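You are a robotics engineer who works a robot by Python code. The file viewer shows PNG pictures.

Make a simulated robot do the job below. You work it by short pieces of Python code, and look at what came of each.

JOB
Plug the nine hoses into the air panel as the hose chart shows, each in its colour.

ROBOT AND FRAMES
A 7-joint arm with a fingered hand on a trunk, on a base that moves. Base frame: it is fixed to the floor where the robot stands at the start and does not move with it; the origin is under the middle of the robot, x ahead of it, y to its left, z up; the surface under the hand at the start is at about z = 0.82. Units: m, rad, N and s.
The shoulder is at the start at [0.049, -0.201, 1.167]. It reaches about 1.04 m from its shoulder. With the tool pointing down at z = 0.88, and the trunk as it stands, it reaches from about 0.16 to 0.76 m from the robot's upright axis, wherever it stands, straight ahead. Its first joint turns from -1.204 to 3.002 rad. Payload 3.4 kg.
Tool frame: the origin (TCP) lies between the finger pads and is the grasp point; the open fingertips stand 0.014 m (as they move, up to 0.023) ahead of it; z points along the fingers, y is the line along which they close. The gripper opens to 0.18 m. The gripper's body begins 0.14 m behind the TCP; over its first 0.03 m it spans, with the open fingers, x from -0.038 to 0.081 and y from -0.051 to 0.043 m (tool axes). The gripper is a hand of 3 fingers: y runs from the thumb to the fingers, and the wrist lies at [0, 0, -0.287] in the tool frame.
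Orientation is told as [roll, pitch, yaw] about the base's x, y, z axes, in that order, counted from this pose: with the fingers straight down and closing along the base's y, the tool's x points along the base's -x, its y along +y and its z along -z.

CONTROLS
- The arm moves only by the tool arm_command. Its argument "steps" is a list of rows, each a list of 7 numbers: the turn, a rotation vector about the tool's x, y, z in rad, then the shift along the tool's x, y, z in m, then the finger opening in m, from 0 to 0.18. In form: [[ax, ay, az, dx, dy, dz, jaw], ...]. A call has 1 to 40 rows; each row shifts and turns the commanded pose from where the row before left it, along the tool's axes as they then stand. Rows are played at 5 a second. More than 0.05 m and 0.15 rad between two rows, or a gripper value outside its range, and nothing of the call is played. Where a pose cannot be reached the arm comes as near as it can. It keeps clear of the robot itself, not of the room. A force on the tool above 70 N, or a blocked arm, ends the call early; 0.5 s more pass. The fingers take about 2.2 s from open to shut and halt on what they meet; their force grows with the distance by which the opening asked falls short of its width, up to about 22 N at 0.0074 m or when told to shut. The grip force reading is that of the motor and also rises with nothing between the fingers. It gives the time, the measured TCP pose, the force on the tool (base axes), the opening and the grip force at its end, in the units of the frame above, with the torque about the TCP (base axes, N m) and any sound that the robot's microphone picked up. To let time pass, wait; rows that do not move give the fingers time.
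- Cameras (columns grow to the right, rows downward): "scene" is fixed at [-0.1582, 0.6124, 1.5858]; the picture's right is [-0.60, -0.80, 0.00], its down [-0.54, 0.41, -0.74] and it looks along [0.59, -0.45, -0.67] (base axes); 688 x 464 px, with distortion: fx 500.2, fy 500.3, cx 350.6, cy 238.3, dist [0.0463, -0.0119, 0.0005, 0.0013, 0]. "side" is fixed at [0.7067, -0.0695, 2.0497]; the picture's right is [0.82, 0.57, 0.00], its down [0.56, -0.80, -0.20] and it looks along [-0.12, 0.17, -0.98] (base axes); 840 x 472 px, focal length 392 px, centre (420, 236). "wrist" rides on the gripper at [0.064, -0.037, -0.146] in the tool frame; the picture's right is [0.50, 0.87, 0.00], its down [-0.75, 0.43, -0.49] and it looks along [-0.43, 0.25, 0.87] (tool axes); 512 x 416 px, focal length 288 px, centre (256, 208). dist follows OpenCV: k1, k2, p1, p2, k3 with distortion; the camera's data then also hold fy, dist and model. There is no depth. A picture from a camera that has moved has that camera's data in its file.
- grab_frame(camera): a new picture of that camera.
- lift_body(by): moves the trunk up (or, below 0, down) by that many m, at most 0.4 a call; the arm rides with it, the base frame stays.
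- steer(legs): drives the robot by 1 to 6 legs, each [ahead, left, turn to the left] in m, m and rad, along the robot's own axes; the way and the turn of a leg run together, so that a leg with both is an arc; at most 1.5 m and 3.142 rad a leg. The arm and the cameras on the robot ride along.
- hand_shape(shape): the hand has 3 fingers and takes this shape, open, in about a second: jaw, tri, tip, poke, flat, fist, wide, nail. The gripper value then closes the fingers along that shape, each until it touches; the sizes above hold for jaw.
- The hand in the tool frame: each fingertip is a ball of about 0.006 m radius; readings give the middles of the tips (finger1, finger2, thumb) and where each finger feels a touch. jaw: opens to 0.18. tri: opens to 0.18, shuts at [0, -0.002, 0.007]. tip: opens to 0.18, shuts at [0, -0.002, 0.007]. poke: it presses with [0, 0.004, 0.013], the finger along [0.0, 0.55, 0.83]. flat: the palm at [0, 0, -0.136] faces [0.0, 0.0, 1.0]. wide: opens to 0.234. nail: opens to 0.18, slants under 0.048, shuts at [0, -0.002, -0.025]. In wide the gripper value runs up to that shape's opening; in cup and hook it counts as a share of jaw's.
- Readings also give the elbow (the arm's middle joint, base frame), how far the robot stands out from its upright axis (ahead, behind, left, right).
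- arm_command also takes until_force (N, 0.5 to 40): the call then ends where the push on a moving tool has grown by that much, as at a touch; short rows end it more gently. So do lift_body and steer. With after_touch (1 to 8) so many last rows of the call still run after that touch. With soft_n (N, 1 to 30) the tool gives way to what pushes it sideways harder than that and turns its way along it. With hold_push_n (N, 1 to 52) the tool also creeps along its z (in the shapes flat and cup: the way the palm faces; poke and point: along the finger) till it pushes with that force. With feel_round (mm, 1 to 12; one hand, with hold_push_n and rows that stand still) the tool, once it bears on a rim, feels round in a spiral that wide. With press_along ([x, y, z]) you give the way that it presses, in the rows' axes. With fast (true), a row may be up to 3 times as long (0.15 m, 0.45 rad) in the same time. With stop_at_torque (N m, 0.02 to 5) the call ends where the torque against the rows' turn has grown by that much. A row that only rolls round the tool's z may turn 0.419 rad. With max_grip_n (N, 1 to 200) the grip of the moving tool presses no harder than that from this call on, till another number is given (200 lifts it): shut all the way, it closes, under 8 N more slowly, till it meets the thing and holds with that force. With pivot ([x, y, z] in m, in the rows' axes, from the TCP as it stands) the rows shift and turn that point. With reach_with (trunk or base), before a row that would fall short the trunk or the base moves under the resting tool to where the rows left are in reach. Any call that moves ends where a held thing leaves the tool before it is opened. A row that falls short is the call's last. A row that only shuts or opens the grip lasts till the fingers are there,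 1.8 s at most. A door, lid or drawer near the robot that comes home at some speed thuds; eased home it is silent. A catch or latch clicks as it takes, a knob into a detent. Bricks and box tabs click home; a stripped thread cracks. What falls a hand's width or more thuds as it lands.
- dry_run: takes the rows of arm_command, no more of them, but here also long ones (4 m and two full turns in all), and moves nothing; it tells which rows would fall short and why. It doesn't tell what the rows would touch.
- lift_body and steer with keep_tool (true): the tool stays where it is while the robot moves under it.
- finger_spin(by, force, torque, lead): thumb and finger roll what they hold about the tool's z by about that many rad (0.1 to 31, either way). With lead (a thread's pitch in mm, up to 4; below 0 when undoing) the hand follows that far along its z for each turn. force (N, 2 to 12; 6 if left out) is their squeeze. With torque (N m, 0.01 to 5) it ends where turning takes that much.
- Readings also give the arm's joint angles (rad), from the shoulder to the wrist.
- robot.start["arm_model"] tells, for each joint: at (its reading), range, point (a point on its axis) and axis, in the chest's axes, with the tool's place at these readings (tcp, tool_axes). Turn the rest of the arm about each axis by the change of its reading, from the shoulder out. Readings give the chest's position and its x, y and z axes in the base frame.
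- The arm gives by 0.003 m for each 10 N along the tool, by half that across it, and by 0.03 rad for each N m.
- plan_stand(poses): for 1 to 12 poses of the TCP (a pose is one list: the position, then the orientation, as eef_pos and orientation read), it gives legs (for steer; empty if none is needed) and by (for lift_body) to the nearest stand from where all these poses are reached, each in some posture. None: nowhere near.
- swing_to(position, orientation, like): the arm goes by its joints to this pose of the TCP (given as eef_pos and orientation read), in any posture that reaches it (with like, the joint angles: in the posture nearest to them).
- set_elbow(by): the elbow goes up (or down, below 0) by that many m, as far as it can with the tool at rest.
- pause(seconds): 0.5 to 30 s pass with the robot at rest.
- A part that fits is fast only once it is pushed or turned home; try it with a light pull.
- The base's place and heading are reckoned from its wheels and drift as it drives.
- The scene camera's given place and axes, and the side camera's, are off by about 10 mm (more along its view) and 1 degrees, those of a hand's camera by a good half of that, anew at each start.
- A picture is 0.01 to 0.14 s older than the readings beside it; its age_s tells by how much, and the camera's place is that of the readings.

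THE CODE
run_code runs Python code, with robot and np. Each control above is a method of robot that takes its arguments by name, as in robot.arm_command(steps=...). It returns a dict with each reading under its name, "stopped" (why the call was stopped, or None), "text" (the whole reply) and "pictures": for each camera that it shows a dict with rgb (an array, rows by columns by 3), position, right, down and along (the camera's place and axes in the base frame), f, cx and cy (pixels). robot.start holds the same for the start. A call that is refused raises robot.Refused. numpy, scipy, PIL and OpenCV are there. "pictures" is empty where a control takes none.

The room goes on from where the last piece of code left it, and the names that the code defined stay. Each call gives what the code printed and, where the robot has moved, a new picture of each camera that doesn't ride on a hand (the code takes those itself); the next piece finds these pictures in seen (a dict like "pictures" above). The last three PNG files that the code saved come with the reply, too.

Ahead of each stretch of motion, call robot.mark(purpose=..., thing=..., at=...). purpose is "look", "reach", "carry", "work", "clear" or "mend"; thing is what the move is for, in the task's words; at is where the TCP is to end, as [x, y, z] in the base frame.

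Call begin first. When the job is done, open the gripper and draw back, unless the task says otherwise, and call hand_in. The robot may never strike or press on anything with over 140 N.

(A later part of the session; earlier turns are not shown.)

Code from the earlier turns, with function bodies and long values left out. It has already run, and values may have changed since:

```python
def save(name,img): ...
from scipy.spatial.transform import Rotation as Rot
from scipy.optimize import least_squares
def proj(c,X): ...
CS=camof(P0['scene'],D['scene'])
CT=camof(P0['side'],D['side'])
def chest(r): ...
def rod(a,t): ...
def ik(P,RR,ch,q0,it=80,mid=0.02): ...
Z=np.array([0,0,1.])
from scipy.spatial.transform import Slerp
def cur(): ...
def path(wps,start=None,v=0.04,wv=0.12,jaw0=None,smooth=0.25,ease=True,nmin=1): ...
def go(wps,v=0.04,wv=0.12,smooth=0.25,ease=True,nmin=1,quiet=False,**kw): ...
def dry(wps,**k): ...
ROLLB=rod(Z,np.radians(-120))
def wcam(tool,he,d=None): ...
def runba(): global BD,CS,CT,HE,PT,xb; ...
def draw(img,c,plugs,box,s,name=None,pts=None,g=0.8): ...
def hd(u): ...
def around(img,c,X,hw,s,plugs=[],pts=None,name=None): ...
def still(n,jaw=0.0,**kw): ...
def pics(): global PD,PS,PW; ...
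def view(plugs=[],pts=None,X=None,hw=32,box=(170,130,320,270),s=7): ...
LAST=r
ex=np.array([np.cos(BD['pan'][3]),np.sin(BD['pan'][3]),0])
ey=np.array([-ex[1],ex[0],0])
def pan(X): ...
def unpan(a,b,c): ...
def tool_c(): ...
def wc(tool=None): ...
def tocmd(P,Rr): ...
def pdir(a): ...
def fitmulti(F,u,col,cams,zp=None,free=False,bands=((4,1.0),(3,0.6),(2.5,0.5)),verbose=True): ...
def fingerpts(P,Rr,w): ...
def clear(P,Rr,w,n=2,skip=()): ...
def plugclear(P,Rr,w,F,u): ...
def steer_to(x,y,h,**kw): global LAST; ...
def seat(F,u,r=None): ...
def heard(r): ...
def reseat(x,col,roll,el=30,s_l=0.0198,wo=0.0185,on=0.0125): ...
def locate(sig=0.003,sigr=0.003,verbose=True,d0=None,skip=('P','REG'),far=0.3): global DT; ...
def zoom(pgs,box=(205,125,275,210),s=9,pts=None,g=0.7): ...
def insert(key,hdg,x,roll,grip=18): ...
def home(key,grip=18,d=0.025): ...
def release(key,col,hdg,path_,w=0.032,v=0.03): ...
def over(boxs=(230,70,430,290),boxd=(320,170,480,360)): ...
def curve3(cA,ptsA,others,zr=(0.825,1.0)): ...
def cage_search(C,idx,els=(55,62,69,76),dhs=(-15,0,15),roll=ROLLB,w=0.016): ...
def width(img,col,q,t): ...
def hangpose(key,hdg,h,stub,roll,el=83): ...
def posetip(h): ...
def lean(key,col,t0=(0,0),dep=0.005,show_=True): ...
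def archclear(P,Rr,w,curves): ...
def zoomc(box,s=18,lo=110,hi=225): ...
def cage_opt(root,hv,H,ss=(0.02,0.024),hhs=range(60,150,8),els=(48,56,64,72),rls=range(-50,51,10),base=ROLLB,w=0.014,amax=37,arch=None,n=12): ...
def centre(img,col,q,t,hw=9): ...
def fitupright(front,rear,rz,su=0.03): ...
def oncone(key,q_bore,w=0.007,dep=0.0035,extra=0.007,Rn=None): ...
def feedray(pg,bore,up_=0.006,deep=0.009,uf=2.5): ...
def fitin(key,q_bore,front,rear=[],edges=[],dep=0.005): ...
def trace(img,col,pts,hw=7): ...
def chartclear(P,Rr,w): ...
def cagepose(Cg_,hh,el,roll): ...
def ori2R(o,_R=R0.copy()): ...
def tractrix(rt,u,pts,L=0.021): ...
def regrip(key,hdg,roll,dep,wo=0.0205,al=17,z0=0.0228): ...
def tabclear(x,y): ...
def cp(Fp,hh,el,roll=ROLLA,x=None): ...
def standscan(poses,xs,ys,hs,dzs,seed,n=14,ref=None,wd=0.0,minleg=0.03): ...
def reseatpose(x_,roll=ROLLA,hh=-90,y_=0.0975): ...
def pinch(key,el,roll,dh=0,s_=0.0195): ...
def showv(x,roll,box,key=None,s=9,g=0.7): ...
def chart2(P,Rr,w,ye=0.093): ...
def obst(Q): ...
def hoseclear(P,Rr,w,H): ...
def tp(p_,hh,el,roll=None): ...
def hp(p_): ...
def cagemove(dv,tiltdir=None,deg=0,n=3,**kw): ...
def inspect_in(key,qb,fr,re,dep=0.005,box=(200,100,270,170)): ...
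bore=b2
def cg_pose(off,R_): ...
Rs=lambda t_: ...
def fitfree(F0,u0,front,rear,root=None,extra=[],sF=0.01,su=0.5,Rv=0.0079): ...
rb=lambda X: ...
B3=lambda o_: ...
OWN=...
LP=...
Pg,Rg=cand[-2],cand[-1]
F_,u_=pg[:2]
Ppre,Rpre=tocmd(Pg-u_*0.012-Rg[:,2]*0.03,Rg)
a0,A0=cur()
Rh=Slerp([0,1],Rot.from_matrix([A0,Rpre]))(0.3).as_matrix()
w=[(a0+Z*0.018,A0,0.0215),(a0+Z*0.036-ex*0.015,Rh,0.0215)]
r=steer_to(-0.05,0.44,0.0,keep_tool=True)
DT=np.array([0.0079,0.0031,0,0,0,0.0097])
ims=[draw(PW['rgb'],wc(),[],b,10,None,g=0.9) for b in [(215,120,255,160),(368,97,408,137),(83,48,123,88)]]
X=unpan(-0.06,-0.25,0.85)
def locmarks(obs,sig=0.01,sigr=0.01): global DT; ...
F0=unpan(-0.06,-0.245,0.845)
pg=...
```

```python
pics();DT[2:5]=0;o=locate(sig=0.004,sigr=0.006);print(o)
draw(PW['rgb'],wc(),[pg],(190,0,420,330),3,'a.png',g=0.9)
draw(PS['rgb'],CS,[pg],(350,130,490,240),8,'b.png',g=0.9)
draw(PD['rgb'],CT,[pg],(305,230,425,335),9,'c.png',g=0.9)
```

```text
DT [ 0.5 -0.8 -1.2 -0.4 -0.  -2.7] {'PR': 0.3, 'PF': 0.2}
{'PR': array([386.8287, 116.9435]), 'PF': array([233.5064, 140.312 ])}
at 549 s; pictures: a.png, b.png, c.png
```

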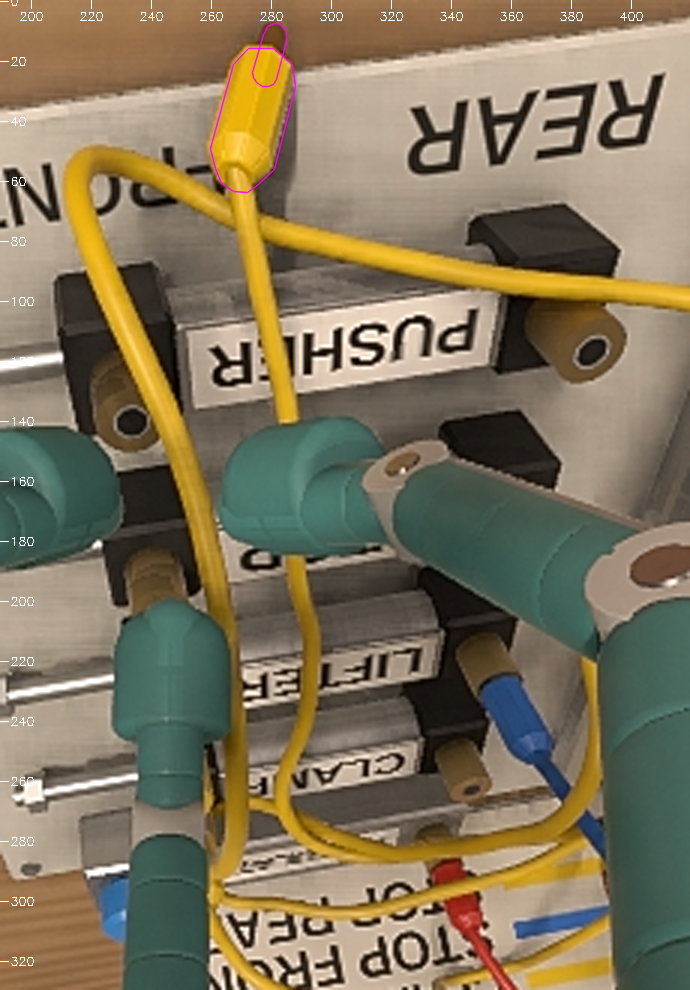

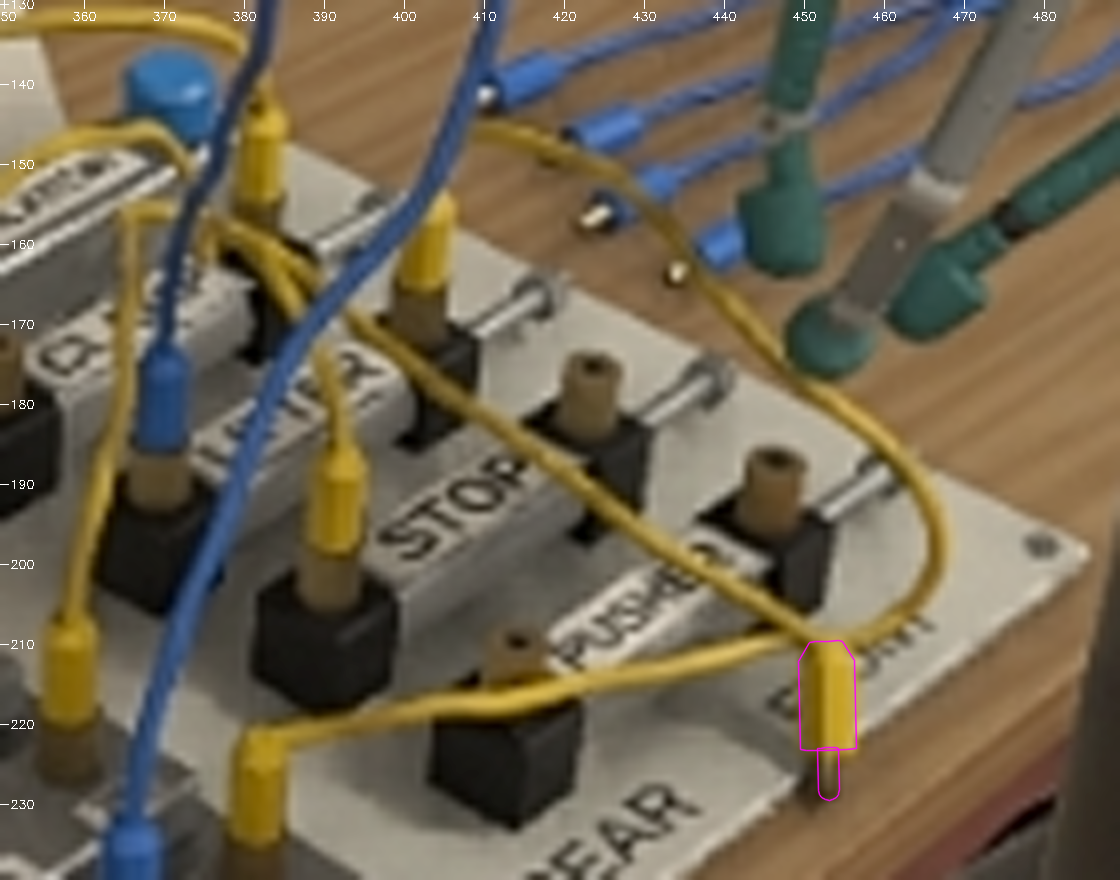

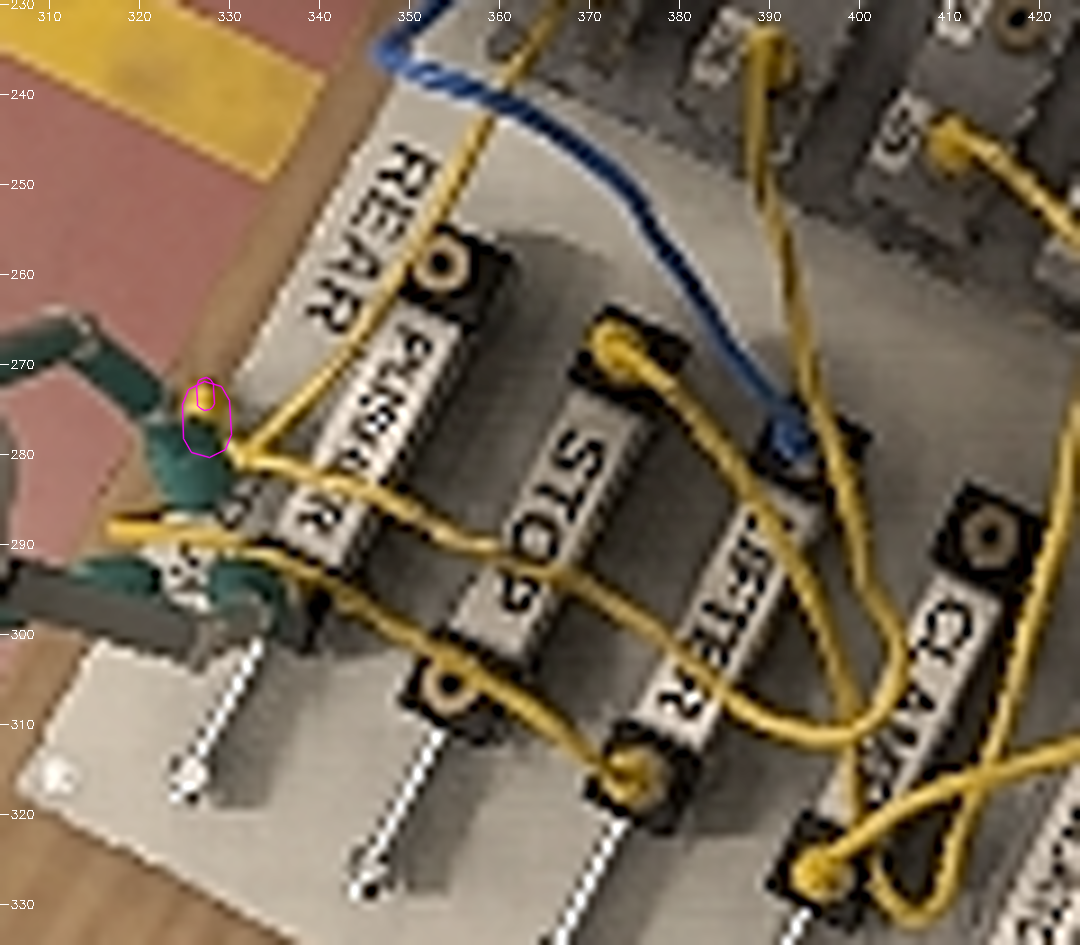

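```python
LPw=[(400,97),(360,93),(320,86),(290,79),(260,69),(240,59),(225,52),(215,58),(216,72),(224,95),(235,118),(246,140),(256,170),(263,200),(267,230),(268,260)]
LPs=[(383,222),(400,218.8),(415,216.5),(430,213.5),(445,210),(457,208.5),(463,205),(466.5,198),(464.5,190),(458,183),(450,177.5),(440,167),(433,158),(425,150.5),(415,146.5),(408,145.5)]
LPd=[(365,232),(358,245),(350,259),(343,269),(333,279),(324,285),(317,288),(327,289),(335,291.5),(345,297),(355,303),(365,309),(373,315)]
C=curve3(wc(),LPw,[(CS,LPs),(CT,LPd)]);print(np.c_[pan(C[:,:3]),C[:,3]].round(3));LP=C[:,:3]
Ow=[(268,60),(271,72),(275,95),(280,115),(285,138),(288,188),(293,215),(291,235),(284,260)]
Os=[(453,210),(451,209),(445,205),(435,199),(425,192.5),(415,185),(405,178.5),(397,172),(388,164),(378,158)]
Od=[(328,279),(332,280.5),(340,282.5),(347,284.5),(355,289),(365,293),(372,296),(380,303),(388,310),(396,311.5)]
C=curve3(wc(),Ow,[(CS,Os),(CT,Od)]);print(np.c_[pan(C[:,:3]),C[:,3]].round(3));OWN=C[:,:3]
pg=fitfree(pg[0],pg[1],front=[(266.7,20.3),(271.5,14.7),(279.7,14.7),(286.6,20.6)],rear=[(258.5,48.5),(263.5,43.8),(272.3,43.4),(279.5,49.3),(280.4,55.5)],extra=[(wc(),-0.031,(268.3,57.5),1.5),(wc(),0.0122,(280.3,10.8),0.7),(CS,0.0,(453.0,223.2),0.6),(CS,0.0135,(451.8,228.7),0.8),(CT,0.0,(327,273.5),0.8)],sF=0.03)
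print(pan(pg[0]).round(4),'tip',pan(pg[0]+pg[1]*0.015).round(4),'root',pan(pg[0]-pg[1]*0.031).round(4),pg[1]@ex,pg[1]@ey)
```

```text
[[-0.011 -0.149  0.877  0.344]
 [-0.014 -0.178  0.868  0.128]
 [-0.021 -0.208  0.86   0.158]
 [-0.029 -0.231  0.858  0.207]
 [-0.038 -0.253  0.856  0.598]
 [-0.047 -0.267  0.856  0.272]
 [-0.055 -0.277  0.863  0.651]
 [-0.053 -0.284  0.866  0.854]
 [-0.051 -0.285  0.885  0.789]
 [-0.043 -0.283  0.901  0.722]
 [-0.032 -0.278  0.911  0.473]
 [-0.02  -0.274  0.918  0.316]
 [-0.002 -0.27   0.926  0.069]
 [ 0.016 -0.268  0.936  0.162]
 [ 0.035 -0.268  0.947  0.22 ]
 [ 0.059 -0.27   0.956  0.325]]
[[-0.045 -0.248  0.86   0.229]
 [-0.037 -0.246  0.862  0.103]
 [-0.021 -0.244  0.865  0.283]
 [-0.006 -0.241  0.869  0.345]
 [ 0.012 -0.238  0.873  0.472]
 [ 0.06  -0.238  0.881  0.504]
 [ 0.091 -0.234  0.888  0.086]
 [ 0.117 -0.237  0.892  0.212]
 [ 0.156 -0.245  0.895  0.793]]
cost 4.21 [[0.0, 0.0], [0.1, 0.3], [0.3, 0.2], [-0.4, -0.8], [1.0, -0.1], [0.5, -0.5], [-0.1, 0.6], [-0.7, -0.8], [-0.4, 0.4], [-0.2, 0.8], [0.2, 0.3], [0.5, -0.0], [2.1, 0.4], [0.2, 1.0]]
[-0.0605 -0.2357  0.8362] tip [-0.0674 -0.2298  0.8243] root [-0.0462 -0.2477  0.861 ] -0.46108247042963013 0.3892285320963816
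at 549 s; pictures: none, as the robot has not moved
```

```python
F_,u_=pg[:2];ch=chest(LAST);q0=np.array(LAST['joint angles'])
def Rlean(az,tilt,yaw):
    # hand leaning by tilt toward azimuth az (panel); yaw = heading (panel) of finger f1 from the axis when upright
    f1=pdir(yaw);y_=np.cross(-Z,f1)
    Rv=np.array([f1,y_,-Z]).T@rod(Z,-np.radians(30))
    return rod(np.cross(Z,pdir(az)),np.radians(tilt))@Rv
a,A=tool_c();print('now f1 hdg',hd(A@np.array([0.866,0.5,0]))-hd(ex))
out=[]
for az in range(-120,61,15):
  for tilt in (10,15,20,25,30,35,40,45):
    z_=Rlean(az,tilt,0)[:,2];al=np.degrees(np.arccos(z_@u_))
    if al>24: continue
    for yaw in range(0,120,10):
        R_=Rlean(az,tilt,yaw);ut=R_.T@u_;ph=np.degrees(np.arctan2(ut[1],ut[0]));dphi=abs((ph-30+60)%120-60)
        allow=al*np.cos(np.radians(60-dphi))/0.5   # equivalent tilt toward a finger
        if allow>26: continue
        for s in (0.014,0.017):
            P_=F_-u_*s-R_[:,2]*0.007;w_=0.0215
            hc=min(min(hoseclear(P_-(u_+R_[:,2])/2*d,R_,w_,LP).min(),hoseclear(P_-(u_+R_[:,2])/2*d,R_,w_,OWN).min()) for d in (0,0.01,0.02,0.035))
            hc0=min(hoseclear(P_,R_,0.012,LP).min(),hoseclear(P_,R_,0.012,OWN).min())
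            out.append((hc,az,tilt,yaw,round(al),round(dphi),s,hc0,clear(P_,R_,w_,1)[0],P_,R_))
out.sort(key=lambda o:-o[0])
for o in out[:30]: print([x if isinstance(x,tuple) else float(x) for x in o[:-2]])
```

```text
now f1 hdg 114.0
[-1.3, -15.0, 35.0, 90.0, 15.0, 17.0, 0.017, -1.4, (-20.0, 'cyl0', 'f2', 9)]
[-1.5, -45.0, 35.0, 90.0, 4.0, 19.0, 0.017, 1.0, (-18.3, 'cyl0', 'f2', 9)]
[-1.5, -30.0, 35.0, 90.0, 6.0, 15.0, 0.017, 1.4, (-20.3, 'cyl0', 'f2', 9)]
[-1.6, -60.0, 40.0, 90.0, 13.0, 21.0, 0.017, 1.4, (-18.9, 'cyl0', 'f2', 10)]
[-1.6, -30.0, 45.0, 80.0, 10.0, 46.0, 0.017, 1.1, (-21.1, 'cyl0', 'f2', 10)]
[-1.7, -45.0, 45.0, 80.0, 9.0, 25.0, 0.014, -0.4, (-16.7, 'cyl0', 'f2', 10)]
[-1.7, -45.0, 45.0, 80.0, 9.0, 25.0, 0.017, 0.2, (-18.1, 'cyl0', 'f2', 10)]
[-1.7, -30.0, 35.0, 80.0, 6.0, 5.0, 0.017, 1.0, (-16.9, 'cyl0', 'f2', 10)]
[-1.7, -30.0, 45.0, 80.0, 10.0, 46.0, 0.014, 0.7, (-20.4, 'cyl0', 'f2', 11)]
[-1.8, -60.0, 35.0, 80.0, 12.0, 8.0, 0.017, 0.5, (-14.4, 'cyl0', 'f2', 10)]
[-1.8, -45.0, 35.0, 80.0, 4.0, 9.0, 0.017, 1.1, (-17.2, 'cyl0', 'f2', 10)]
[-1.8, -30.0, 40.0, 80.0, 7.0, 48.0, 0.017, 2.6, (-21.0, 'cyl0', 'f2', 10)]
[-1.9, -60.0, 40.0, 80.0, 13.0, 31.0, 0.017, 2.1, (-14.7, 'cyl0', 'f2', 10)]
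[-1.9, -45.0, 40.0, 80.0, 4.0, 50.0, 0.017, 2.8, (-18.1, 'cyl0', 'f2', 10)]
[-1.9, -15.0, 35.0, 80.0, 15.0, 7.0, 0.017, 0.2, (-17.9, 'cyl0', 'f2', 9)]
[-2.0, -45.0, 40.0, 90.0, 4.0, 60.0, 0.017, 2.5, (-21.9, 'cyl0', 'f2', 10)]
[-2.0, -30.0, 30.0, 100.0, 9.0, 7.0, 0.017, 0.0, (-18.5, 'cyl0', 'f2', 8)]
[-2.1, -60.0, 35.0, 90.0, 12.0, 2.0, 0.017, -0.1, (-15.8, 'cyl0', 'f2', 9)]
[-2.1, -30.0, 35.0, 70.0, 6.0, 5.0, 0.017, 0.5, (-15.0, 'cyl0', 'f2', 10)]
[-2.2, -30.0, 30.0, 90.0, 9.0, 17.0, 0.017, -0.2, (-15.8, 'cyl0', 'f2', 9)]
[-2.3, -30.0, 40.0, 70.0, 7.0, 38.0, 0.017, -0.0, (-15.6, 'cyl0', 'f2', 10)]
[-2.3, -30.0, 40.0, 90.0, 7.0, 58.0, 0.014, 4.3, (-20.9, 'cyl0', 'f2', 10)]
[-2.4, -45.0, 30.0, 80.0, 8.0, 42.0, 0.017, -0.5, (-13.1, 'cyl0', 'f2', 9)]
[-2.4, -45.0, 35.0, 70.0, 4.0, 1.0, 0.017, 1.1, (-11.9, 'cyl0', 'f2', 10)]
[-2.4, -45.0, 40.0, 70.0, 4.0, 40.0, 0.017, 2.2, (-12.3, 'cyl0', 'f2', 10)]
[-2.4, -30.0, 45.0, 70.0, 10.0, 56.0, 0.014, -2.4, (-14.4, 'cyl0', 'f2', 10)]
[-2.5, -75.0, 40.0, 90.0, 22.0, 6.0, 0.017, -0.5, (-14.1, 'cyl0', 'f2', 10)]
[-2.5, -45.0, 30.0, 70.0, 8.0, 32.0, 0.017, -0.5, (-11.1, 'cyl0', 'f2', 10)]
[-2.5, -45.0, 30.0, 90.0, 8.0, 52.0, 0.017, -0.6, (-15.1, 'cyl0', 'f2', 9)]
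[-2.5, -45.0, 40.0, 90.0, 4.0, 60.0, 0.014, 4.5, (-21.6, 'cyl0', 'f2', 10)]
at 549 s; pictures: none, as the robot has not moved
```

```python
out=[]
for az in range(-120,241,30):
  for tilt in (0,5,10,15):
    if tilt==0 and az!=0: continue
    z_=Rlean(az,tilt,0)[:,2];al=np.degrees(np.arccos(z_@u_))
    if al>36: continue
    for yaw in range(120,181,10):
        R_=Rlean(az,tilt,yaw);ut=ROLLB@R_.T@u_;yw=np.degrees(np.arcsin(ut[0]))
        if abs(yw)>12: continue
        for s in (0.012,0.015):
            P_=F_-u_*s-R_[:,2]*0.007;w_=0.0195
            out.append((hoseclear(P_,R_,w_,LP).min(),az,tilt,yaw,round(al),round(yw),s,hoseclear(P_,R_,w_,LP).tolist(),hoseclear(P_,R_,w_,OWN).tolist(),plugclear(P_,R_,w_,F_,u_).tolist(),clear(P_,R_,w_,1)[0],P_,R_))
out.sort(key=lambda o:-o[0])
for o in out[:16]: print(o[:-2])
print()
for o in [o for o in out if o[4]<=31][:10]: print(o[:-2])
```

```text
(np.float64(-0.8), 0, 15, 120, 27, -1, 0.012, [25.2, -0.8, 5.5], [21.0, -8.7, 12.7], [0.5, 1.8, 1.9], (-11.3, 'cyl0', 'f2', 7))
(np.float64(-1.4), -30, 15, 120, 22, -5, 0.012, [24.6, -1.4, 3.8], [20.2, -7.4, 14.3], [1.1, 1.7, 2.2], (-10.7, 'cyl0', 'f2', 7))
(np.float64(-1.4), 0, 15, 120, 27, -1, 0.015, [22.9, -1.4, 4.8], [18.4, -8.6, 11.3], [0.5, 1.8, 1.9], (-10.6, 'cyl0', 'f2', 7))
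(np.float64(-1.6), 0, 15, 130, 27, 4, 0.012, [26.3, -1.6, -1.0], [21.1, -2.0, 11.4], [0.6, 2.0, 1.6], (-10.8, 'cyl0', 'f2', 7))
(np.float64(-1.9), 30, 15, 120, 35, 0, 0.012, [26.0, -1.9, 8.5], [22.1, -5.0, 11.7], [-0.5, 1.6, 1.6], (-10.7, 'cyl0', 'f2', 7))
(np.float64(-2.1), -30, 15, 120, 22, -5, 0.015, [22.4, -2.1, 2.8], [17.7, -6.9, 12.7], [1.1, 1.7, 2.2], (-9.2, 'cyl0', 'f2', 7))
(np.float64(-2.2), 30, 15, 120, 35, 0, 0.015, [23.6, -2.2, 7.4], [19.4, -6.6, 10.4], [-0.5, 1.6, 1.6], (-9.2, 'cyl0', 'f2', 7))
(np.float64(-2.5), 30, 15, 130, 35, 6, 0.012, [27.1, -2.5, 3.9], [22.1, 2.2, 10.1], [-0.4, 2.0, 1.1], (-10.0, 'cyl0', 'f2', 7))
(np.float64(-2.7), 0, 15, 130, 27, 4, 0.015, [24.1, -2.7, -2.0], [18.5, -3.0, 10.1], [0.6, 2.0, 1.6], (-10.4, 'cyl0', 'f2', 7))
(np.float64(-2.8), -60, 15, 180, 23, 11, 0.012, [26.1, 4.4, -2.8], [20.3, 14.8, 9.1], [1.3, 2.2, 1.3], (6.7, 'plate', 'th', 0))
(np.float64(-2.9), -30, 15, 130, 22, -1, 0.012, [25.8, -2.9, -1.7], [20.4, -5.1, 13.2], [1.1, 1.9, 2.0], (-10.2, 'cyl0', 'f2', 7))
(np.float64(-3.0), 0, 10, 120, 30, -5, 0.012, [25.5, -3.0, 6.6], [21.4, -7.9, 13.4], [0.2, 1.4, 2.0], (-9.2, 'cyl0', 'f2', 7))
(np.float64(-3.1), -60, 15, 180, 23, 11, 0.015, [23.8, 3.8, -3.1], [17.8, 12.7, 8.0], [1.3, 2.2, 1.3], (6.1, 'cyl0', 'th', 9))
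(np.float64(-3.2), -30, 10, 120, 27, -8, 0.012, [25.1, -3.2, 5.6], [20.9, -9.4, 14.4], [0.6, 1.3, 2.2], (-8.3, 'cyl0', 'f2', 7))
(np.float64(-3.2), 30, 15, 130, 35, 6, 0.015, [24.7, -3.2, 2.7], [19.4, 0.6, 8.9], [-0.4, 2.0, 1.1], (-10.0, 'cyl0', 'f2', 7))
(np.float64(-3.4), -30, 15, 130, 22, -1, 0.015, [23.7, -3.4, -2.8], [17.9, -6.0, 11.7], [1.1, 1.9, 2.0], (-8.3, 'cyl0', 'f2', 7))

(np.float64(-0.8), 0, 15, 120, 27, -1, 0.012, [25.2, -0.8, 5.5], [21.0, -8.7, 12.7], [0.5, 1.8, 1.9], (-11.3, 'cyl0', 'f2', 7))
(np.float64(-1.4), -30, 15, 120, 22, -5, 0.012, [24.6, -1.4, 3.8], [20.2, -7.4, 14.3], [1.1, 1.7, 2.2], (-10.7, 'cyl0', 'f2', 7))
(np.float64(-1.4), 0, 15, 120, 27, -1, 0.015, [22.9, -1.4, 4.8], [18.4, -8.6, 11.3], [0.5, 1.8, 1.9], (-10.6, 'cyl0', 'f2', 7))
(np.float64(-1.6), 0, 15, 130, 27, 4, 0.012, [26.3, -1.6, -1.0], [21.1, -2.0, 11.4], [0.6, 2.0, 1.6], (-10.8, 'cyl0', 'f2', 7))
(np.float64(-2.1), -30, 15, 120, 22, -5, 0.015, [22.4, -2.1, 2.8], [17.7, -6.9, 12.7], [1.1, 1.7, 2.2], (-9.2, 'cyl0', 'f2', 7))
(np.float64(-2.7), 0, 15, 130, 27, 4, 0.015, [24.1, -2.7, -2.0], [18.5, -3.0, 10.1], [0.6, 2.0, 1.6], (-10.4, 'cyl0', 'f2', 7))
(np.float64(-2.8), -60, 15, 180, 23, 11, 0.012, [26.1, 4.4, -2.8], [20.3, 14.8, 9.1], [1.3, 2.2, 1.3], (6.7, 'plate', 'th', 0))
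(np.float64(-2.9), -30, 15, 130, 22, -1, 0.012, [25.8, -2.9, -1.7], [20.4, -5.1, 13.2], [1.1, 1.9, 2.0], (-10.2, 'cyl0', 'f2', 7))
(np.float64(-3.0), 0, 10, 120, 30, -5, 0.012, [25.5, -3.0, 6.6], [21.4, -7.9, 13.4], [0.2, 1.4, 2.0], (-9.2, 'cyl0', 'f2', 7))
(np.float64(-3.1), -60, 15, 180, 23, 11, 0.015, [23.8, 3.8, -3.1], [17.8, 12.7, 8.0], [1.3, 2.2, 1.3], (6.1, 'cyl0', 'th', 9))
at 549 s; pictures: none, as the robot has not moved
```

```python
out=[]
for az in range(-135,-29,15):
  for tilt in (10,15,20,25,30):
    z_=Rlean(az,tilt,0)[:,2];al=np.degrees(np.arccos(z_@u_))
    if al>34: continue
    for yaw in range(140,211,10):
        R_=Rlean(az,tilt,yaw);ut=ROLLB@R_.T@u_;yw=np.degrees(np.arcsin(ut[0]))
        if abs(yw)>14: continue
        for s in (0.012,0.015):
            P_=F_-u_*s-R_[:,2]*0.007;w_=0.0195
            cl=clear(P_,R_,w_,1)[0]
            if cl[0]<3: continue
            out.append((hoseclear(P_,R_,w_,LP).min(),az,tilt,yaw,round(al),round(yw),s,hoseclear(P_,R_,w_,LP).tolist(),hoseclear(P_,R_,w_,OWN).tolist(),plugclear(P_,R_,w_,F_,u_).tolist(),cl,P_,R_))
out.sort(key=lambda o:-o[0])
for o in out[:22]:
    q,e,m,el=ik(*tocmd(o[-2],o[-1]),ch,q0);print(o[:-2],round(e*1000,1),round(m,2),q.round(1))
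```

```text
(np.float64(3.6), -75, 30, 180, 20, -3, 0.012, [25.9, 4.5, 3.6], [20.2, 10.5, 13.1], [1.3, 1.9, 2.1], (3.2, 'plate', 'th', 0)) 0.0 0.46 [ 1.6  1.2 -1.9  1.1  2.2 -1.5 -2.5]
(np.float64(2.1), -90, 30, 180, 28, -4, 0.012, [26.9, 6.5, 2.1], [21.4, 10.1, 12.3], [0.5, 1.6, 2.0], (4.0, 'plate', 'th', 0)) 0.0 0.53 [ 1.4  1.3 -1.7  1.2  2.1 -1.5 -2.5]
(np.float64(2.1), -75, 30, 180, 20, -3, 0.015, [23.7, 3.9, 2.1], [17.7, 9.1, 11.4], [1.3, 1.9, 2.1], (3.4, 'cyl0', 'th', 11)) 0.0 0.46 [ 1.6  1.2 -2.   1.   2.2 -1.5 -2.5]
(np.float64(2.0), -90, 30, 170, 28, -8, 0.012, [27.5, 2.7, 2.0], [21.2, 7.6, 13.7], [0.6, 1.3, 2.2], (3.4, 'plate', 'th', 0)) 0.0 0.55 [ 1.5  1.3 -1.8  1.2  2.2 -1.5 -2.3]
(np.float64(1.4), -75, 25, 180, 21, 1, 0.012, [26.1, 4.8, 1.4], [20.4, 11.8, 11.8], [1.2, 2.0, 1.9], (4.4, 'cyl0', 'th', 11)) 0.0 0.53 [ 1.6  1.3 -1.9  1.2  2.1 -1.5 -2.4]
(np.float64(0.8), -90, 30, 170, 28, -8, 0.015, [25.2, 2.0, 0.8], [18.6, 6.3, 12.0], [0.6, 1.3, 2.2], (5.8, 'plate', 'th', 0)) 0.0 0.55 [ 1.5  1.3 -1.8  1.2  2.2 -1.5 -2.3]
(np.float64(0.8), -90, 30, 180, 28, -4, 0.015, [24.5, 5.7, 0.8], [18.8, 8.8, 10.7], [0.5, 1.6, 2.0], (6.4, 'plate', 'th', 0)) 0.0 0.52 [ 1.4  1.3 -1.7  1.2  2.1 -1.5 -2.5]
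(np.float64(0.3), -75, 25, 170, 21, -3, 0.012, [26.9, 0.6, 0.3], [20.4, 9.5, 12.9], [1.2, 1.9, 2.1], (4.2, 'plate', 'th', 0)) 0.0 0.53 [ 1.6  1.3 -1.9  1.2  2.1 -1.5 -2.2]
(np.float64(0.2), -75, 30, 170, 20, -7, 0.012, [26.6, 0.2, 2.8], [20.0, 8.1, 14.1], [1.4, 1.7, 2.2], (3.0, 'plate', 'th', 0)) 0.0 0.47 [ 1.6  1.2 -2.   1.   2.2 -1.5 -2.3]
(np.float64(0.1), -105, 25, 160, 34, -9, 0.012, [28.5, 0.8, 0.1], [22.0, 6.1, 13.5], [-0.2, 0.9, 2.1], (4.8, 'plate', 'th', 0)) 0.0 0.72 [ 1.4  1.5 -1.7  1.4  2.  -1.3 -2. ]
(np.float64(0.1), -90, 25, 180, 27, 1, 0.012, [26.9, 6.8, 0.1], [21.4, 11.5, 11.2], [0.5, 1.9, 1.8], (5.1, 'plate', 'th', 0)) 0.0 0.59 [ 1.4  1.4 -1.7  1.3  2.  -1.4 -2.4]
(np.float64(0.1), -75, 25, 180, 21, 1, 0.015, [23.8, 4.3, 0.1], [17.9, 10.3, 10.3], [1.2, 2.0, 1.9], (4.3, 'cyl0', 'th', 11)) 0.0 0.52 [ 1.6  1.3 -1.9  1.2  2.1 -1.5 -2.4]
(np.float64(0.1), -75, 30, 170, 20, -7, 0.015, [24.5, 0.1, 1.6], [17.6, 6.8, 12.4], [1.4, 1.7, 2.2], (5.4, 'plate', 'th', 0)) 0.0 0.47 [ 1.6  1.2 -2.   1.   2.2 -1.5 -2.3]
(np.float64(-0.0), -90, 25, 190, 27, 5, 0.012, [25.8, 10.6, -0.0], [21.2, 13.2, 9.8], [0.6, 2.1, 1.5], (3.2, 'cyl0', 'th', 10)) 0.0 0.46 [ 1.4  1.4 -1.6  1.3  2.  -1.4 -2.5]
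(np.float64(-0.4), -90, 25, 170, 27, -4, 0.012, [27.6, 2.8, -0.4], [21.3, 9.0, 12.5], [0.5, 1.6, 2.0], (4.6, 'plate', 'th', 0)) 0.0 0.59 [ 1.4  1.4 -1.7  1.3  2.  -1.4 -2.2]
(np.float64(-0.5), -60, 20, 180, 19, 7, 0.012, [25.8, 3.7, -0.5], [19.8, 13.8, 10.6], [1.5, 2.2, 1.7], (3.7, 'cyl0', 'th', 10)) 0.0 0.53 [ 1.6  1.3 -1.9  1.3  1.9 -1.5 -2.2]
(np.float64(-0.7), -75, 25, 170, 21, -3, 0.015, [24.7, 0.6, -0.7], [17.9, 8.0, 11.3], [1.2, 1.9, 2.1], (6.6, 'plate', 'th', 0)) 0.0 0.53 [ 1.6  1.3 -1.9  1.2  2.1 -1.5 -2.2]
(np.float64(-0.9), -90, 30, 160, 28, -12, 0.012, [27.7, -0.9, 3.3], [20.9, 4.4, 15.1], [0.8, 1.0, 2.2], (3.1, 'plate', 'th', 0)) 0.0 0.55 [ 1.5  1.3 -1.8  1.2  2.2 -1.5 -2.1]
(np.float64(-0.9), -75, 20, 180, 23, 6, 0.012, [26.3, 5.3, -0.9], [20.6, 13.1, 10.5], [1.0, 2.2, 1.6], (5.6, 'plate', 'th', 0)) 0.0 0.56 [ 1.5  1.3 -1.8  1.4  1.9 -1.4 -2.3]
(np.float64(-1.1), -90, 25, 160, 27, -8, 0.012, [27.9, -1.1, 0.7], [21.1, 5.9, 13.9], [0.7, 1.3, 2.2], (4.3, 'plate', 'th', 0)) 0.0 0.59 [ 1.4  1.4 -1.7  1.3  2.  -1.4 -2. ]
(np.float64(-1.1), -90, 25, 180, 27, 1, 0.015, [24.5, 5.8, -1.1], [18.8, 9.8, 9.7], [0.5, 1.9, 1.8], (7.4, 'plate', 'th', 0)) 0.0 0.59 [ 1.5  1.4 -1.7  1.3  2.  -1.4 -2.4]
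(np.float64(-1.4), -90, 25, 170, 27, -4, 0.015, [25.3, 1.9, -1.4], [18.8, 7.5, 11.0], [0.5, 1.6, 2.0], (7.0, 'plate', 'th', 0)) 0.0 0.59 [ 1.5  1.4 -1.7  1.3  2.  -1.4 -2.2]
at 549 s; pictures: none, as the robot has not moved
```

```python
def gp(az,tilt,yaw,s):
    R_=Rlean(az,tilt,yaw);return F_-u_*s-R_[:,2]*0.007,R_
Pg,Rg=gp(-78,28,180,0.015)
fp=fingerpts(Pg,Rg,0.0195)
for i in (0,4,8,12,16): print('th',pan(fp[48+i,:3]).round(3),'f2',pan(fp[24+i,:3]).round(3),'f1',pan(fp[i,:3]).round(3))
res=[]
for azd in range(90,271,15):
    for eld in (0,10,20,30,45,60):
        d=pdir(azd)*np.cos(np.radians(eld))+Z*np.sin(np.radians(eld))
        ms=[]
        for t in (0.003,0.006,0.01,0.015,0.02,0.03,0.04,0.06):
            w_=min(0.0195+t*0.6,0.026)
            ms.append([hoseclear(Pg+d*t,Rg,w_,LP).min(),hoseclear(Pg+d*t,Rg,w_,OWN).min(),plugclear(Pg+d*t,Rg,w_,F_,u_).min(),clear(Pg+d*t,Rg,w_,1)[0][0]])
        ms=np.array(ms).min(0);res.append((ms.min(),azd,eld,ms.tolist()))
res.sort(key=lambda o:-o[0])
for o in res[:10]: print(o)
```

```text
th [-0.046 -0.253  0.841] f2 [-0.045 -0.229  0.854] f1 [-0.069 -0.242  0.85 ]
th [-0.038 -0.271  0.849] f2 [-0.037 -0.226  0.872] f1 [-0.081 -0.25   0.865]
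th [-0.031 -0.288  0.858] f2 [-0.029 -0.224  0.891] f1 [-0.092 -0.257  0.881]
th [-0.024 -0.305  0.876] f2 [-0.022 -0.228  0.916] f1 [-0.098 -0.269  0.903]
th [-0.018 -0.323  0.894] f2 [-0.015 -0.233  0.94 ] f1 [-0.104 -0.28   0.925]
(np.float64(0.4), 180, 0, [0.4, 10.6, 1.7, 4.8])
(np.float64(0.1), 195, 0, [0.9, 9.8, 0.1, 4.8])
(np.float64(-0.1), 195, 10, [-0.1, 9.8, 0.8, 6.3])
(np.float64(-0.4), 210, 20, [-0.4, 8.4, -0.2, 6.8])
(np.float64(-1.2), 180, 10, [-1.2, 10.6, 1.6, 6.3])
(np.float64(-1.7), 210, 10, [0.5, 8.0, -1.7, 6.3])
(np.float64(-1.9), 195, 20, [-1.9, 9.8, 1.3, 6.8])
(np.float64(-2.0), 225, 30, [-2.0, 5.2, -1.4, 6.7])
(np.float64(-3.2), 210, 0, [1.2, 7.8, -3.2, 4.8])
(np.float64(-3.2), 210, 30, [-3.2, 8.6, 0.7, 7.0])
at 549 s; pictures: none, as the robot has not moved
```

```python
Pg,Rg=gp(-78,27,180,0.015);Pc,Rc=tocmd(Pg,Rg);a0,A0=cur()
Rh=Slerp([0,1],Rot.from_matrix([A0,Rc]))(0.5).as_matrix();d=pdir(184)
w=[(Pc+d*0.05+Z*0.085-ey*0.015,Rh,0.025),(Pc+d*0.062+Z*0.03,Rc,0.026),(Pc+d*0.048+Z*0.003,Rc,0.026),(Pc+d*0.026,Rc,0.026)]
r=dry(w,v=0.025,wv=0.13)
for p_,R_,j in path(w,v=0.025,wv=0.13): print(pan(p_).round(3),plugclear(p_+DT[:3],R_,j,*pg[:2]),hoseclear(p_+DT[:3],R_,j,LP),hoseclear(p_+DT[:3],R_,j,OWN).min(),clear(p_+DT[:3],R_,j,1))
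```

```text
14 every row is in reach
fingertips at the last pose, as now bent (base frame): [[0.361, -0.128, 0.85], [0.385, -0.11, 0.854], [0.388, -0.136, 0.84]]
[-0.024 -0.277  0.955] [54.8 66.7 58.1] [23.6 16.5 23. ] 75.1 [(56.8, 'PF', 'th', 0)]
[-0.038 -0.275  0.953] [53.4 59.3 55.3] [30.5 19.1 23.8] 75.3 [(59.6, 'PF', 'th', 0)]
[-0.056 -0.271  0.95 ] [57.5 53.9 55.7] [41.1 24.3 28.6] 75.7 [(62.6, 'PF', 'f2', 0)]
[-0.073 -0.268  0.946] [66.8 54.1 60.1] [53.8 33.3 36. ] 75.5 [(70.3, 'PF', 'f2', 0)]
[-0.091 -0.264  0.943] [79.7 60.  67.9] [67.7 45.3 46.8] 75.9 [(81.7, 'PF', 'f2', 0)]
[-0.104 -0.261  0.937] [88.8 65.1 72.6] [78.1 53.9 54. ] 75.9 [(90.4, 'PF', 'f2', 0)]
[-0.106 -0.258  0.926] [84.2 62.  67.8] [77.9 54.5 50.3] 68.8 [(84.3, 'table', 'th', 0)]
[-0.109 -0.256  0.915] [80.1 59.9 61.6] [77.8 56.5 46.2] 63.1 [(73.2, 'table', 'th', 0)]
[-0.111 -0.253  0.904] [77.1 54.8 54.7] [78.5 59.6 40.8] 59.4 [(62.3, 'table', 'th', 0)]
[-0.114 -0.25   0.892] [74.5 51.9 49.3] [77.8 61.8 34.3] 55.5 [(51.6, 'table', 'th', 0)]
[-0.111 -0.248  0.878] [65.5 43.1 40.1] [73.  58.2 25.9] 48.1 [(36.3, 'table', 'th', 0)]
[-0.099 -0.247  0.86 ] [48.  23.4 25. ] [62.4 44.4 13.5] 35.4 [(15.7, 'table', 'th', 0)]
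[-0.086 -0.246  0.857] [34.8 12.  14.6] [52.3 32.5  4.3] 24.8 [(12.4, 'table', 'th', 0)]
[-0.079 -0.246  0.856] [28.  7. 10.] [47.1 26.3  2. ] 20.2 [(11.5, 'table', 'th', 0)]
at 549 s; pictures: scene, side
```

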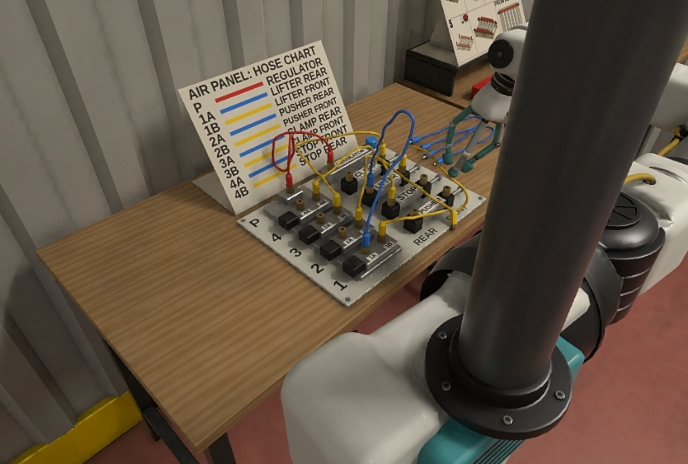

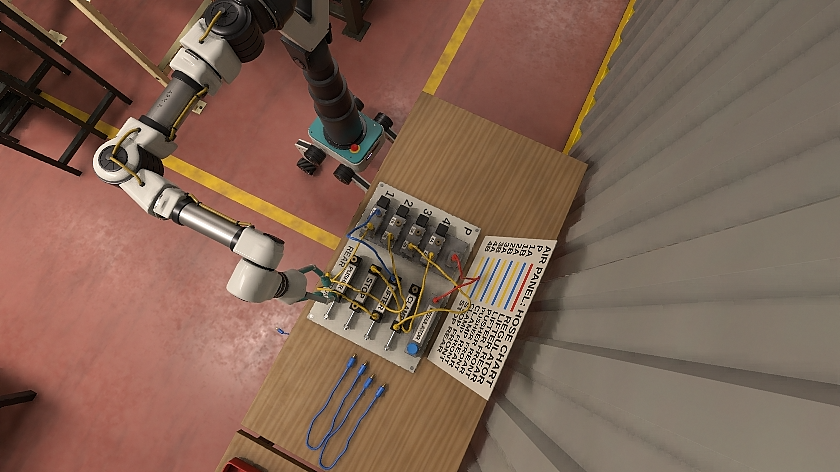

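```python
PW1,c1=PW,wc()
robot.mark(purpose='mend',thing='regrip the yellow plug that fell out of socket PF',at=[float(v) for v in Pc])
w=[(Pc+d*0.04+Z*0.08-ey*0.015,Rh,0.025),(Pc+d*0.052+Z*0.03,Rc,0.026),(Pc+d*0.044+Z*0.003,Rc,0.026),(Pc+d*0.028,Rc,0.026)]
r=go(w,v=0.025,wv=0.13)
pics();locate(sig=0.002,sigr=0.003)
zoom([pg],box=(200,110,340,250),s=5,pts=list(LP[3:12]));save('b.png',PW['rgb'])
```

```text
t 553.4 p [0.3788, -0.1285, 0.8538] o [0.452, -0.142, 0.641] F [0.2, 0.0, -1.0] T [0.01, -0.01, -0.01] w 0.024 g 0.0 stop None
  q [1.374, 1.361, -1.632, 1.288, 2.028, -1.496, -2.382] tips [[0.0179, 0.0098, 0.0064], [-0.0161, 0.0098, 0.0064], [0.0001, -0.0188, 0.0079]]
  > joints allow a turn about the tool's z of: [5.411, -0.524]
  rows 13 err mm [-0.8  1.  -1.9] rot [ 0.001 -0.001  0.001]
DT [ 0.9 -0.5  0.1 -0.  -0.  -2.7] {'PF': 0.0}
at 553 s; pictures: scene, side, a.png, b.png
```

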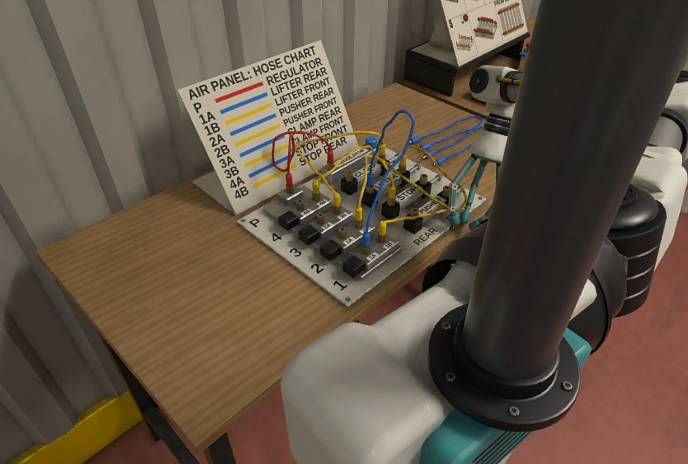

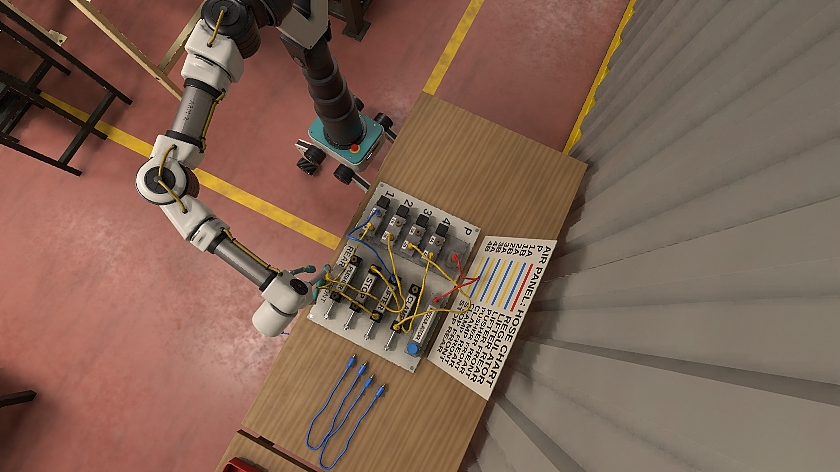

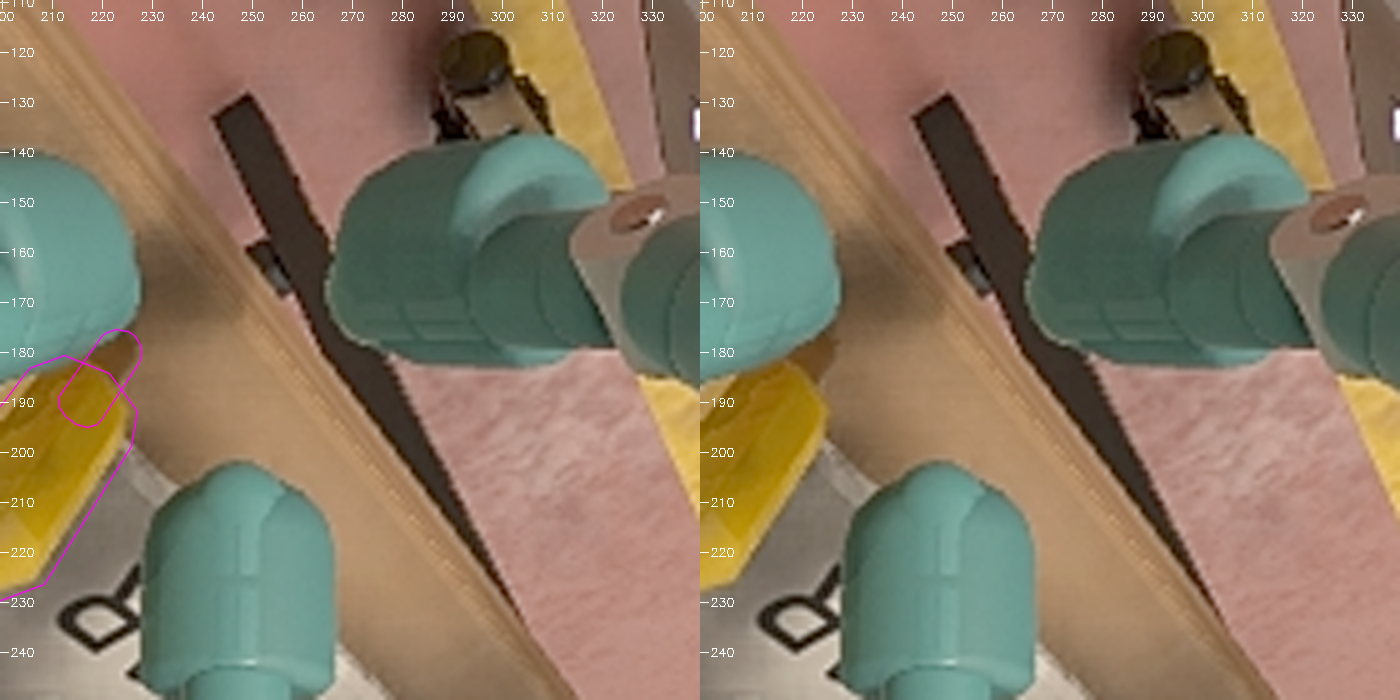

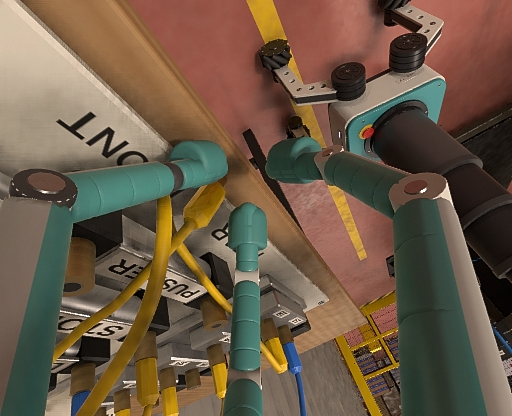

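```python
F2,u2=fitmulti(pg[0],pg[1],'Y',[(wc(),PW['rgb'],'w'),(c1,PW1['rgb'],'w')],free=True)
print((1000*(pan(F2)-pan(pg[0]))).round(1),np.degrees(np.arccos(u2@pg[1])))
draw(PW['rgb'],wc(),[(F2,u2,0,np.array([1.,0,0]))],(160,160,250,250),9,'a.png')
F_,u_=F2,u2
Pg,Rg=gp(-78,27,180,0.0155);Pc,Rc=tocmd(Pg,Rg)
w=[(Pc+d*0.012,Rc,0.025),(Pc,Rc,0.0205)]
for p_,R_,j in path(w,v=0.007): print(pan(p_).round(3),plugclear(p_+DT[:3],R_,j,F_,u_),hoseclear(p_+DT[:3],R_,j,LP),hoseclear(p_+DT[:3],R_,j,OWN).min(),clear(p_+DT[:3],R_,j,1))
print(ROLLB@Rg.T@u_)
```

```text
F [-0.0605 -0.2356  0.8338] hdg(panel) 142.4 pitch -53.1 rms [('w', 721, 0.22), ('w', 810, 0.19)]
[ 0.   0.1 -2.4] 1.5163001097127573
[-0.079 -0.245  0.854] [28.1  8.4  9.1] [47.6 26.3  1.5] 20.7 [(10.8, 'table', 'th', 0)]
[-0.075 -0.245  0.853] [23.7  5.6  6.7] [43.9 22.3  2.3] 17.9 [(8.0, 'plate', 'th', 0)]
[-0.069 -0.245  0.853] [18.3  3.   4.4] [39.2 17.2  2.1] 15.0 [(4.5, 'plate', 'th', 0)]
[-0.064 -0.244  0.852] [12.8  1.6  3.1] [34.4 12.3  1.6] 13.0 [(3.4, 'plate', 'th', 0)]
[-0.058 -0.244  0.852] [6.8 1.3 2.2] [29.2  7.6  1.9] 11.5 [(3.8, 'plate', 'th', 0)]
[-0.055 -0.244  0.852] [3.3 1.9 2.3] [26.   4.9  2.5] 10.7 [(4.1, 'plate', 'th', 0)]
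[-0.053 -0.244  0.852] [1.5 2.3 2.5] [24.5  3.5  2.9] 10.3 [(3.4, 'cyl0', 'th', 11)]
[-0.0372 -0.3896  0.9202]
at 553 s; pictures: a.png
```

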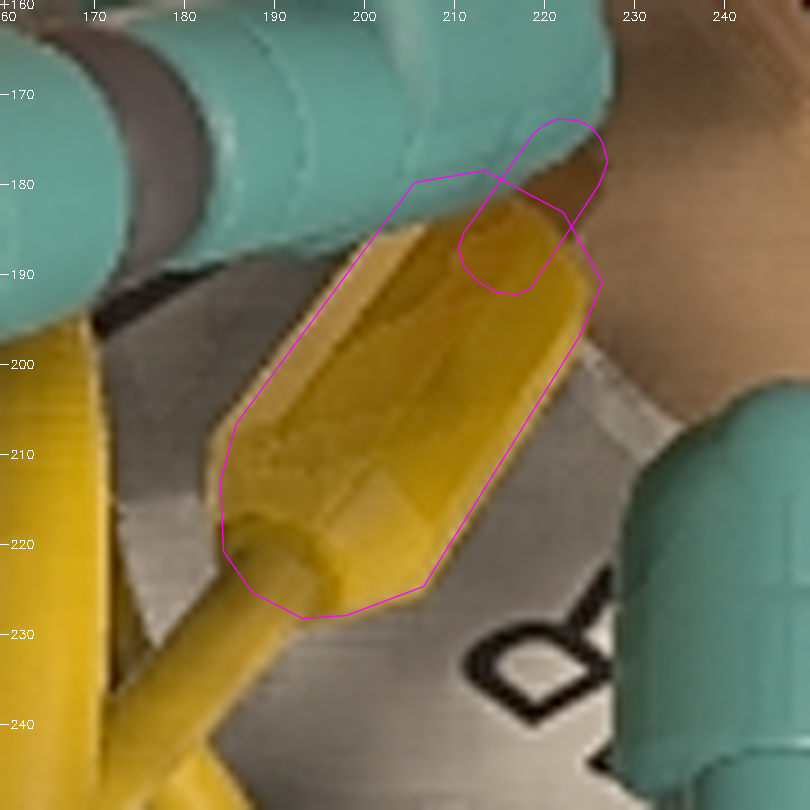

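```python
F_=F2.copy();F_[2]=0.8357;u_=(u2+pg[1])/np.linalg.norm(u2+pg[1])
Pg,Rg=gp(-78,27,180,0.0155);Pc,Rc=tocmd(Pg,Rg)
w=[(Pc+d*0.012,Rc,0.0255),(Pc+d*0.0005,Rc,0.021)]
r=go(w,v=0.008,ease=True)
pics();zoom([(F_,u_,0,np.array([1.,0,0]))],box=(200,120,300,230),s=7)
r=still(2,0.0,max_grip_n=6);print([l for l in r['text'].split('\n') if 'touch' in l])
seat(F_-DT[:3],u_)
pics();save('b.png',draw(PW['rgb'],wc(),[],(180,100,320,250),6,None))
```

```text
t 555.1 p [0.4058, -0.124, 0.8537] o [0.452, -0.142, 0.641] F [-0.8, -1.1, -0.4] T [0.02, 0.03, -0.02] w 0.0229 g 0.0 stop None
  q [1.372, 1.286, -1.613, 1.194, 2.026, -1.52, -2.391] tips [[0.0152, 0.0092, 0.0065], [-0.0154, 0.0083, 0.0068], [0.0003, -0.0169, 0.0066]]
  > joints allow a turn about the tool's z of: [5.585, -0.524]
  rows 6 err mm [-0.7 -0.3 -0.5] rot [ 0.001 -0.001  0.001]
t 556.1 p [0.4058, -0.1239, 0.8536] o [0.452, -0.142, 0.641] F [-1.3, -0.7, 0.6] T [0.01, -0.01, -0.02] w 0.0116 g 4.2 stop None
  q [1.372, 1.286, -1.613, 1.194, 2.026, -1.52, -2.391] tips [[0.009, 0.005, 0.0076], [-0.0116, 0.0083, 0.007], [0.0002, -0.0117, 0.0068]]
  > mean force: [-0.22, -0.52, 0.04]
  > touch: [[0.005, 0.0028, 0.0078], [-0.0089, 0.0045, 0.0069], [-0.0006, -0.0083, 0.0076]]
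  > joints allow a turn about the tool's z of: [5.585, -0.524]
['touch: [[0.005, 0.0028, 0.0078], [-0.0089, 0.0045, 0.0069], [-0.0006, -0.0083, 0.0076]]']
  s [10.  17.1 16.6] d [-6.9 -5.6 10.6] lat [-7.4 12.2 -4.5]
at 556 s; pictures: scene, side, a.png, b.png
```

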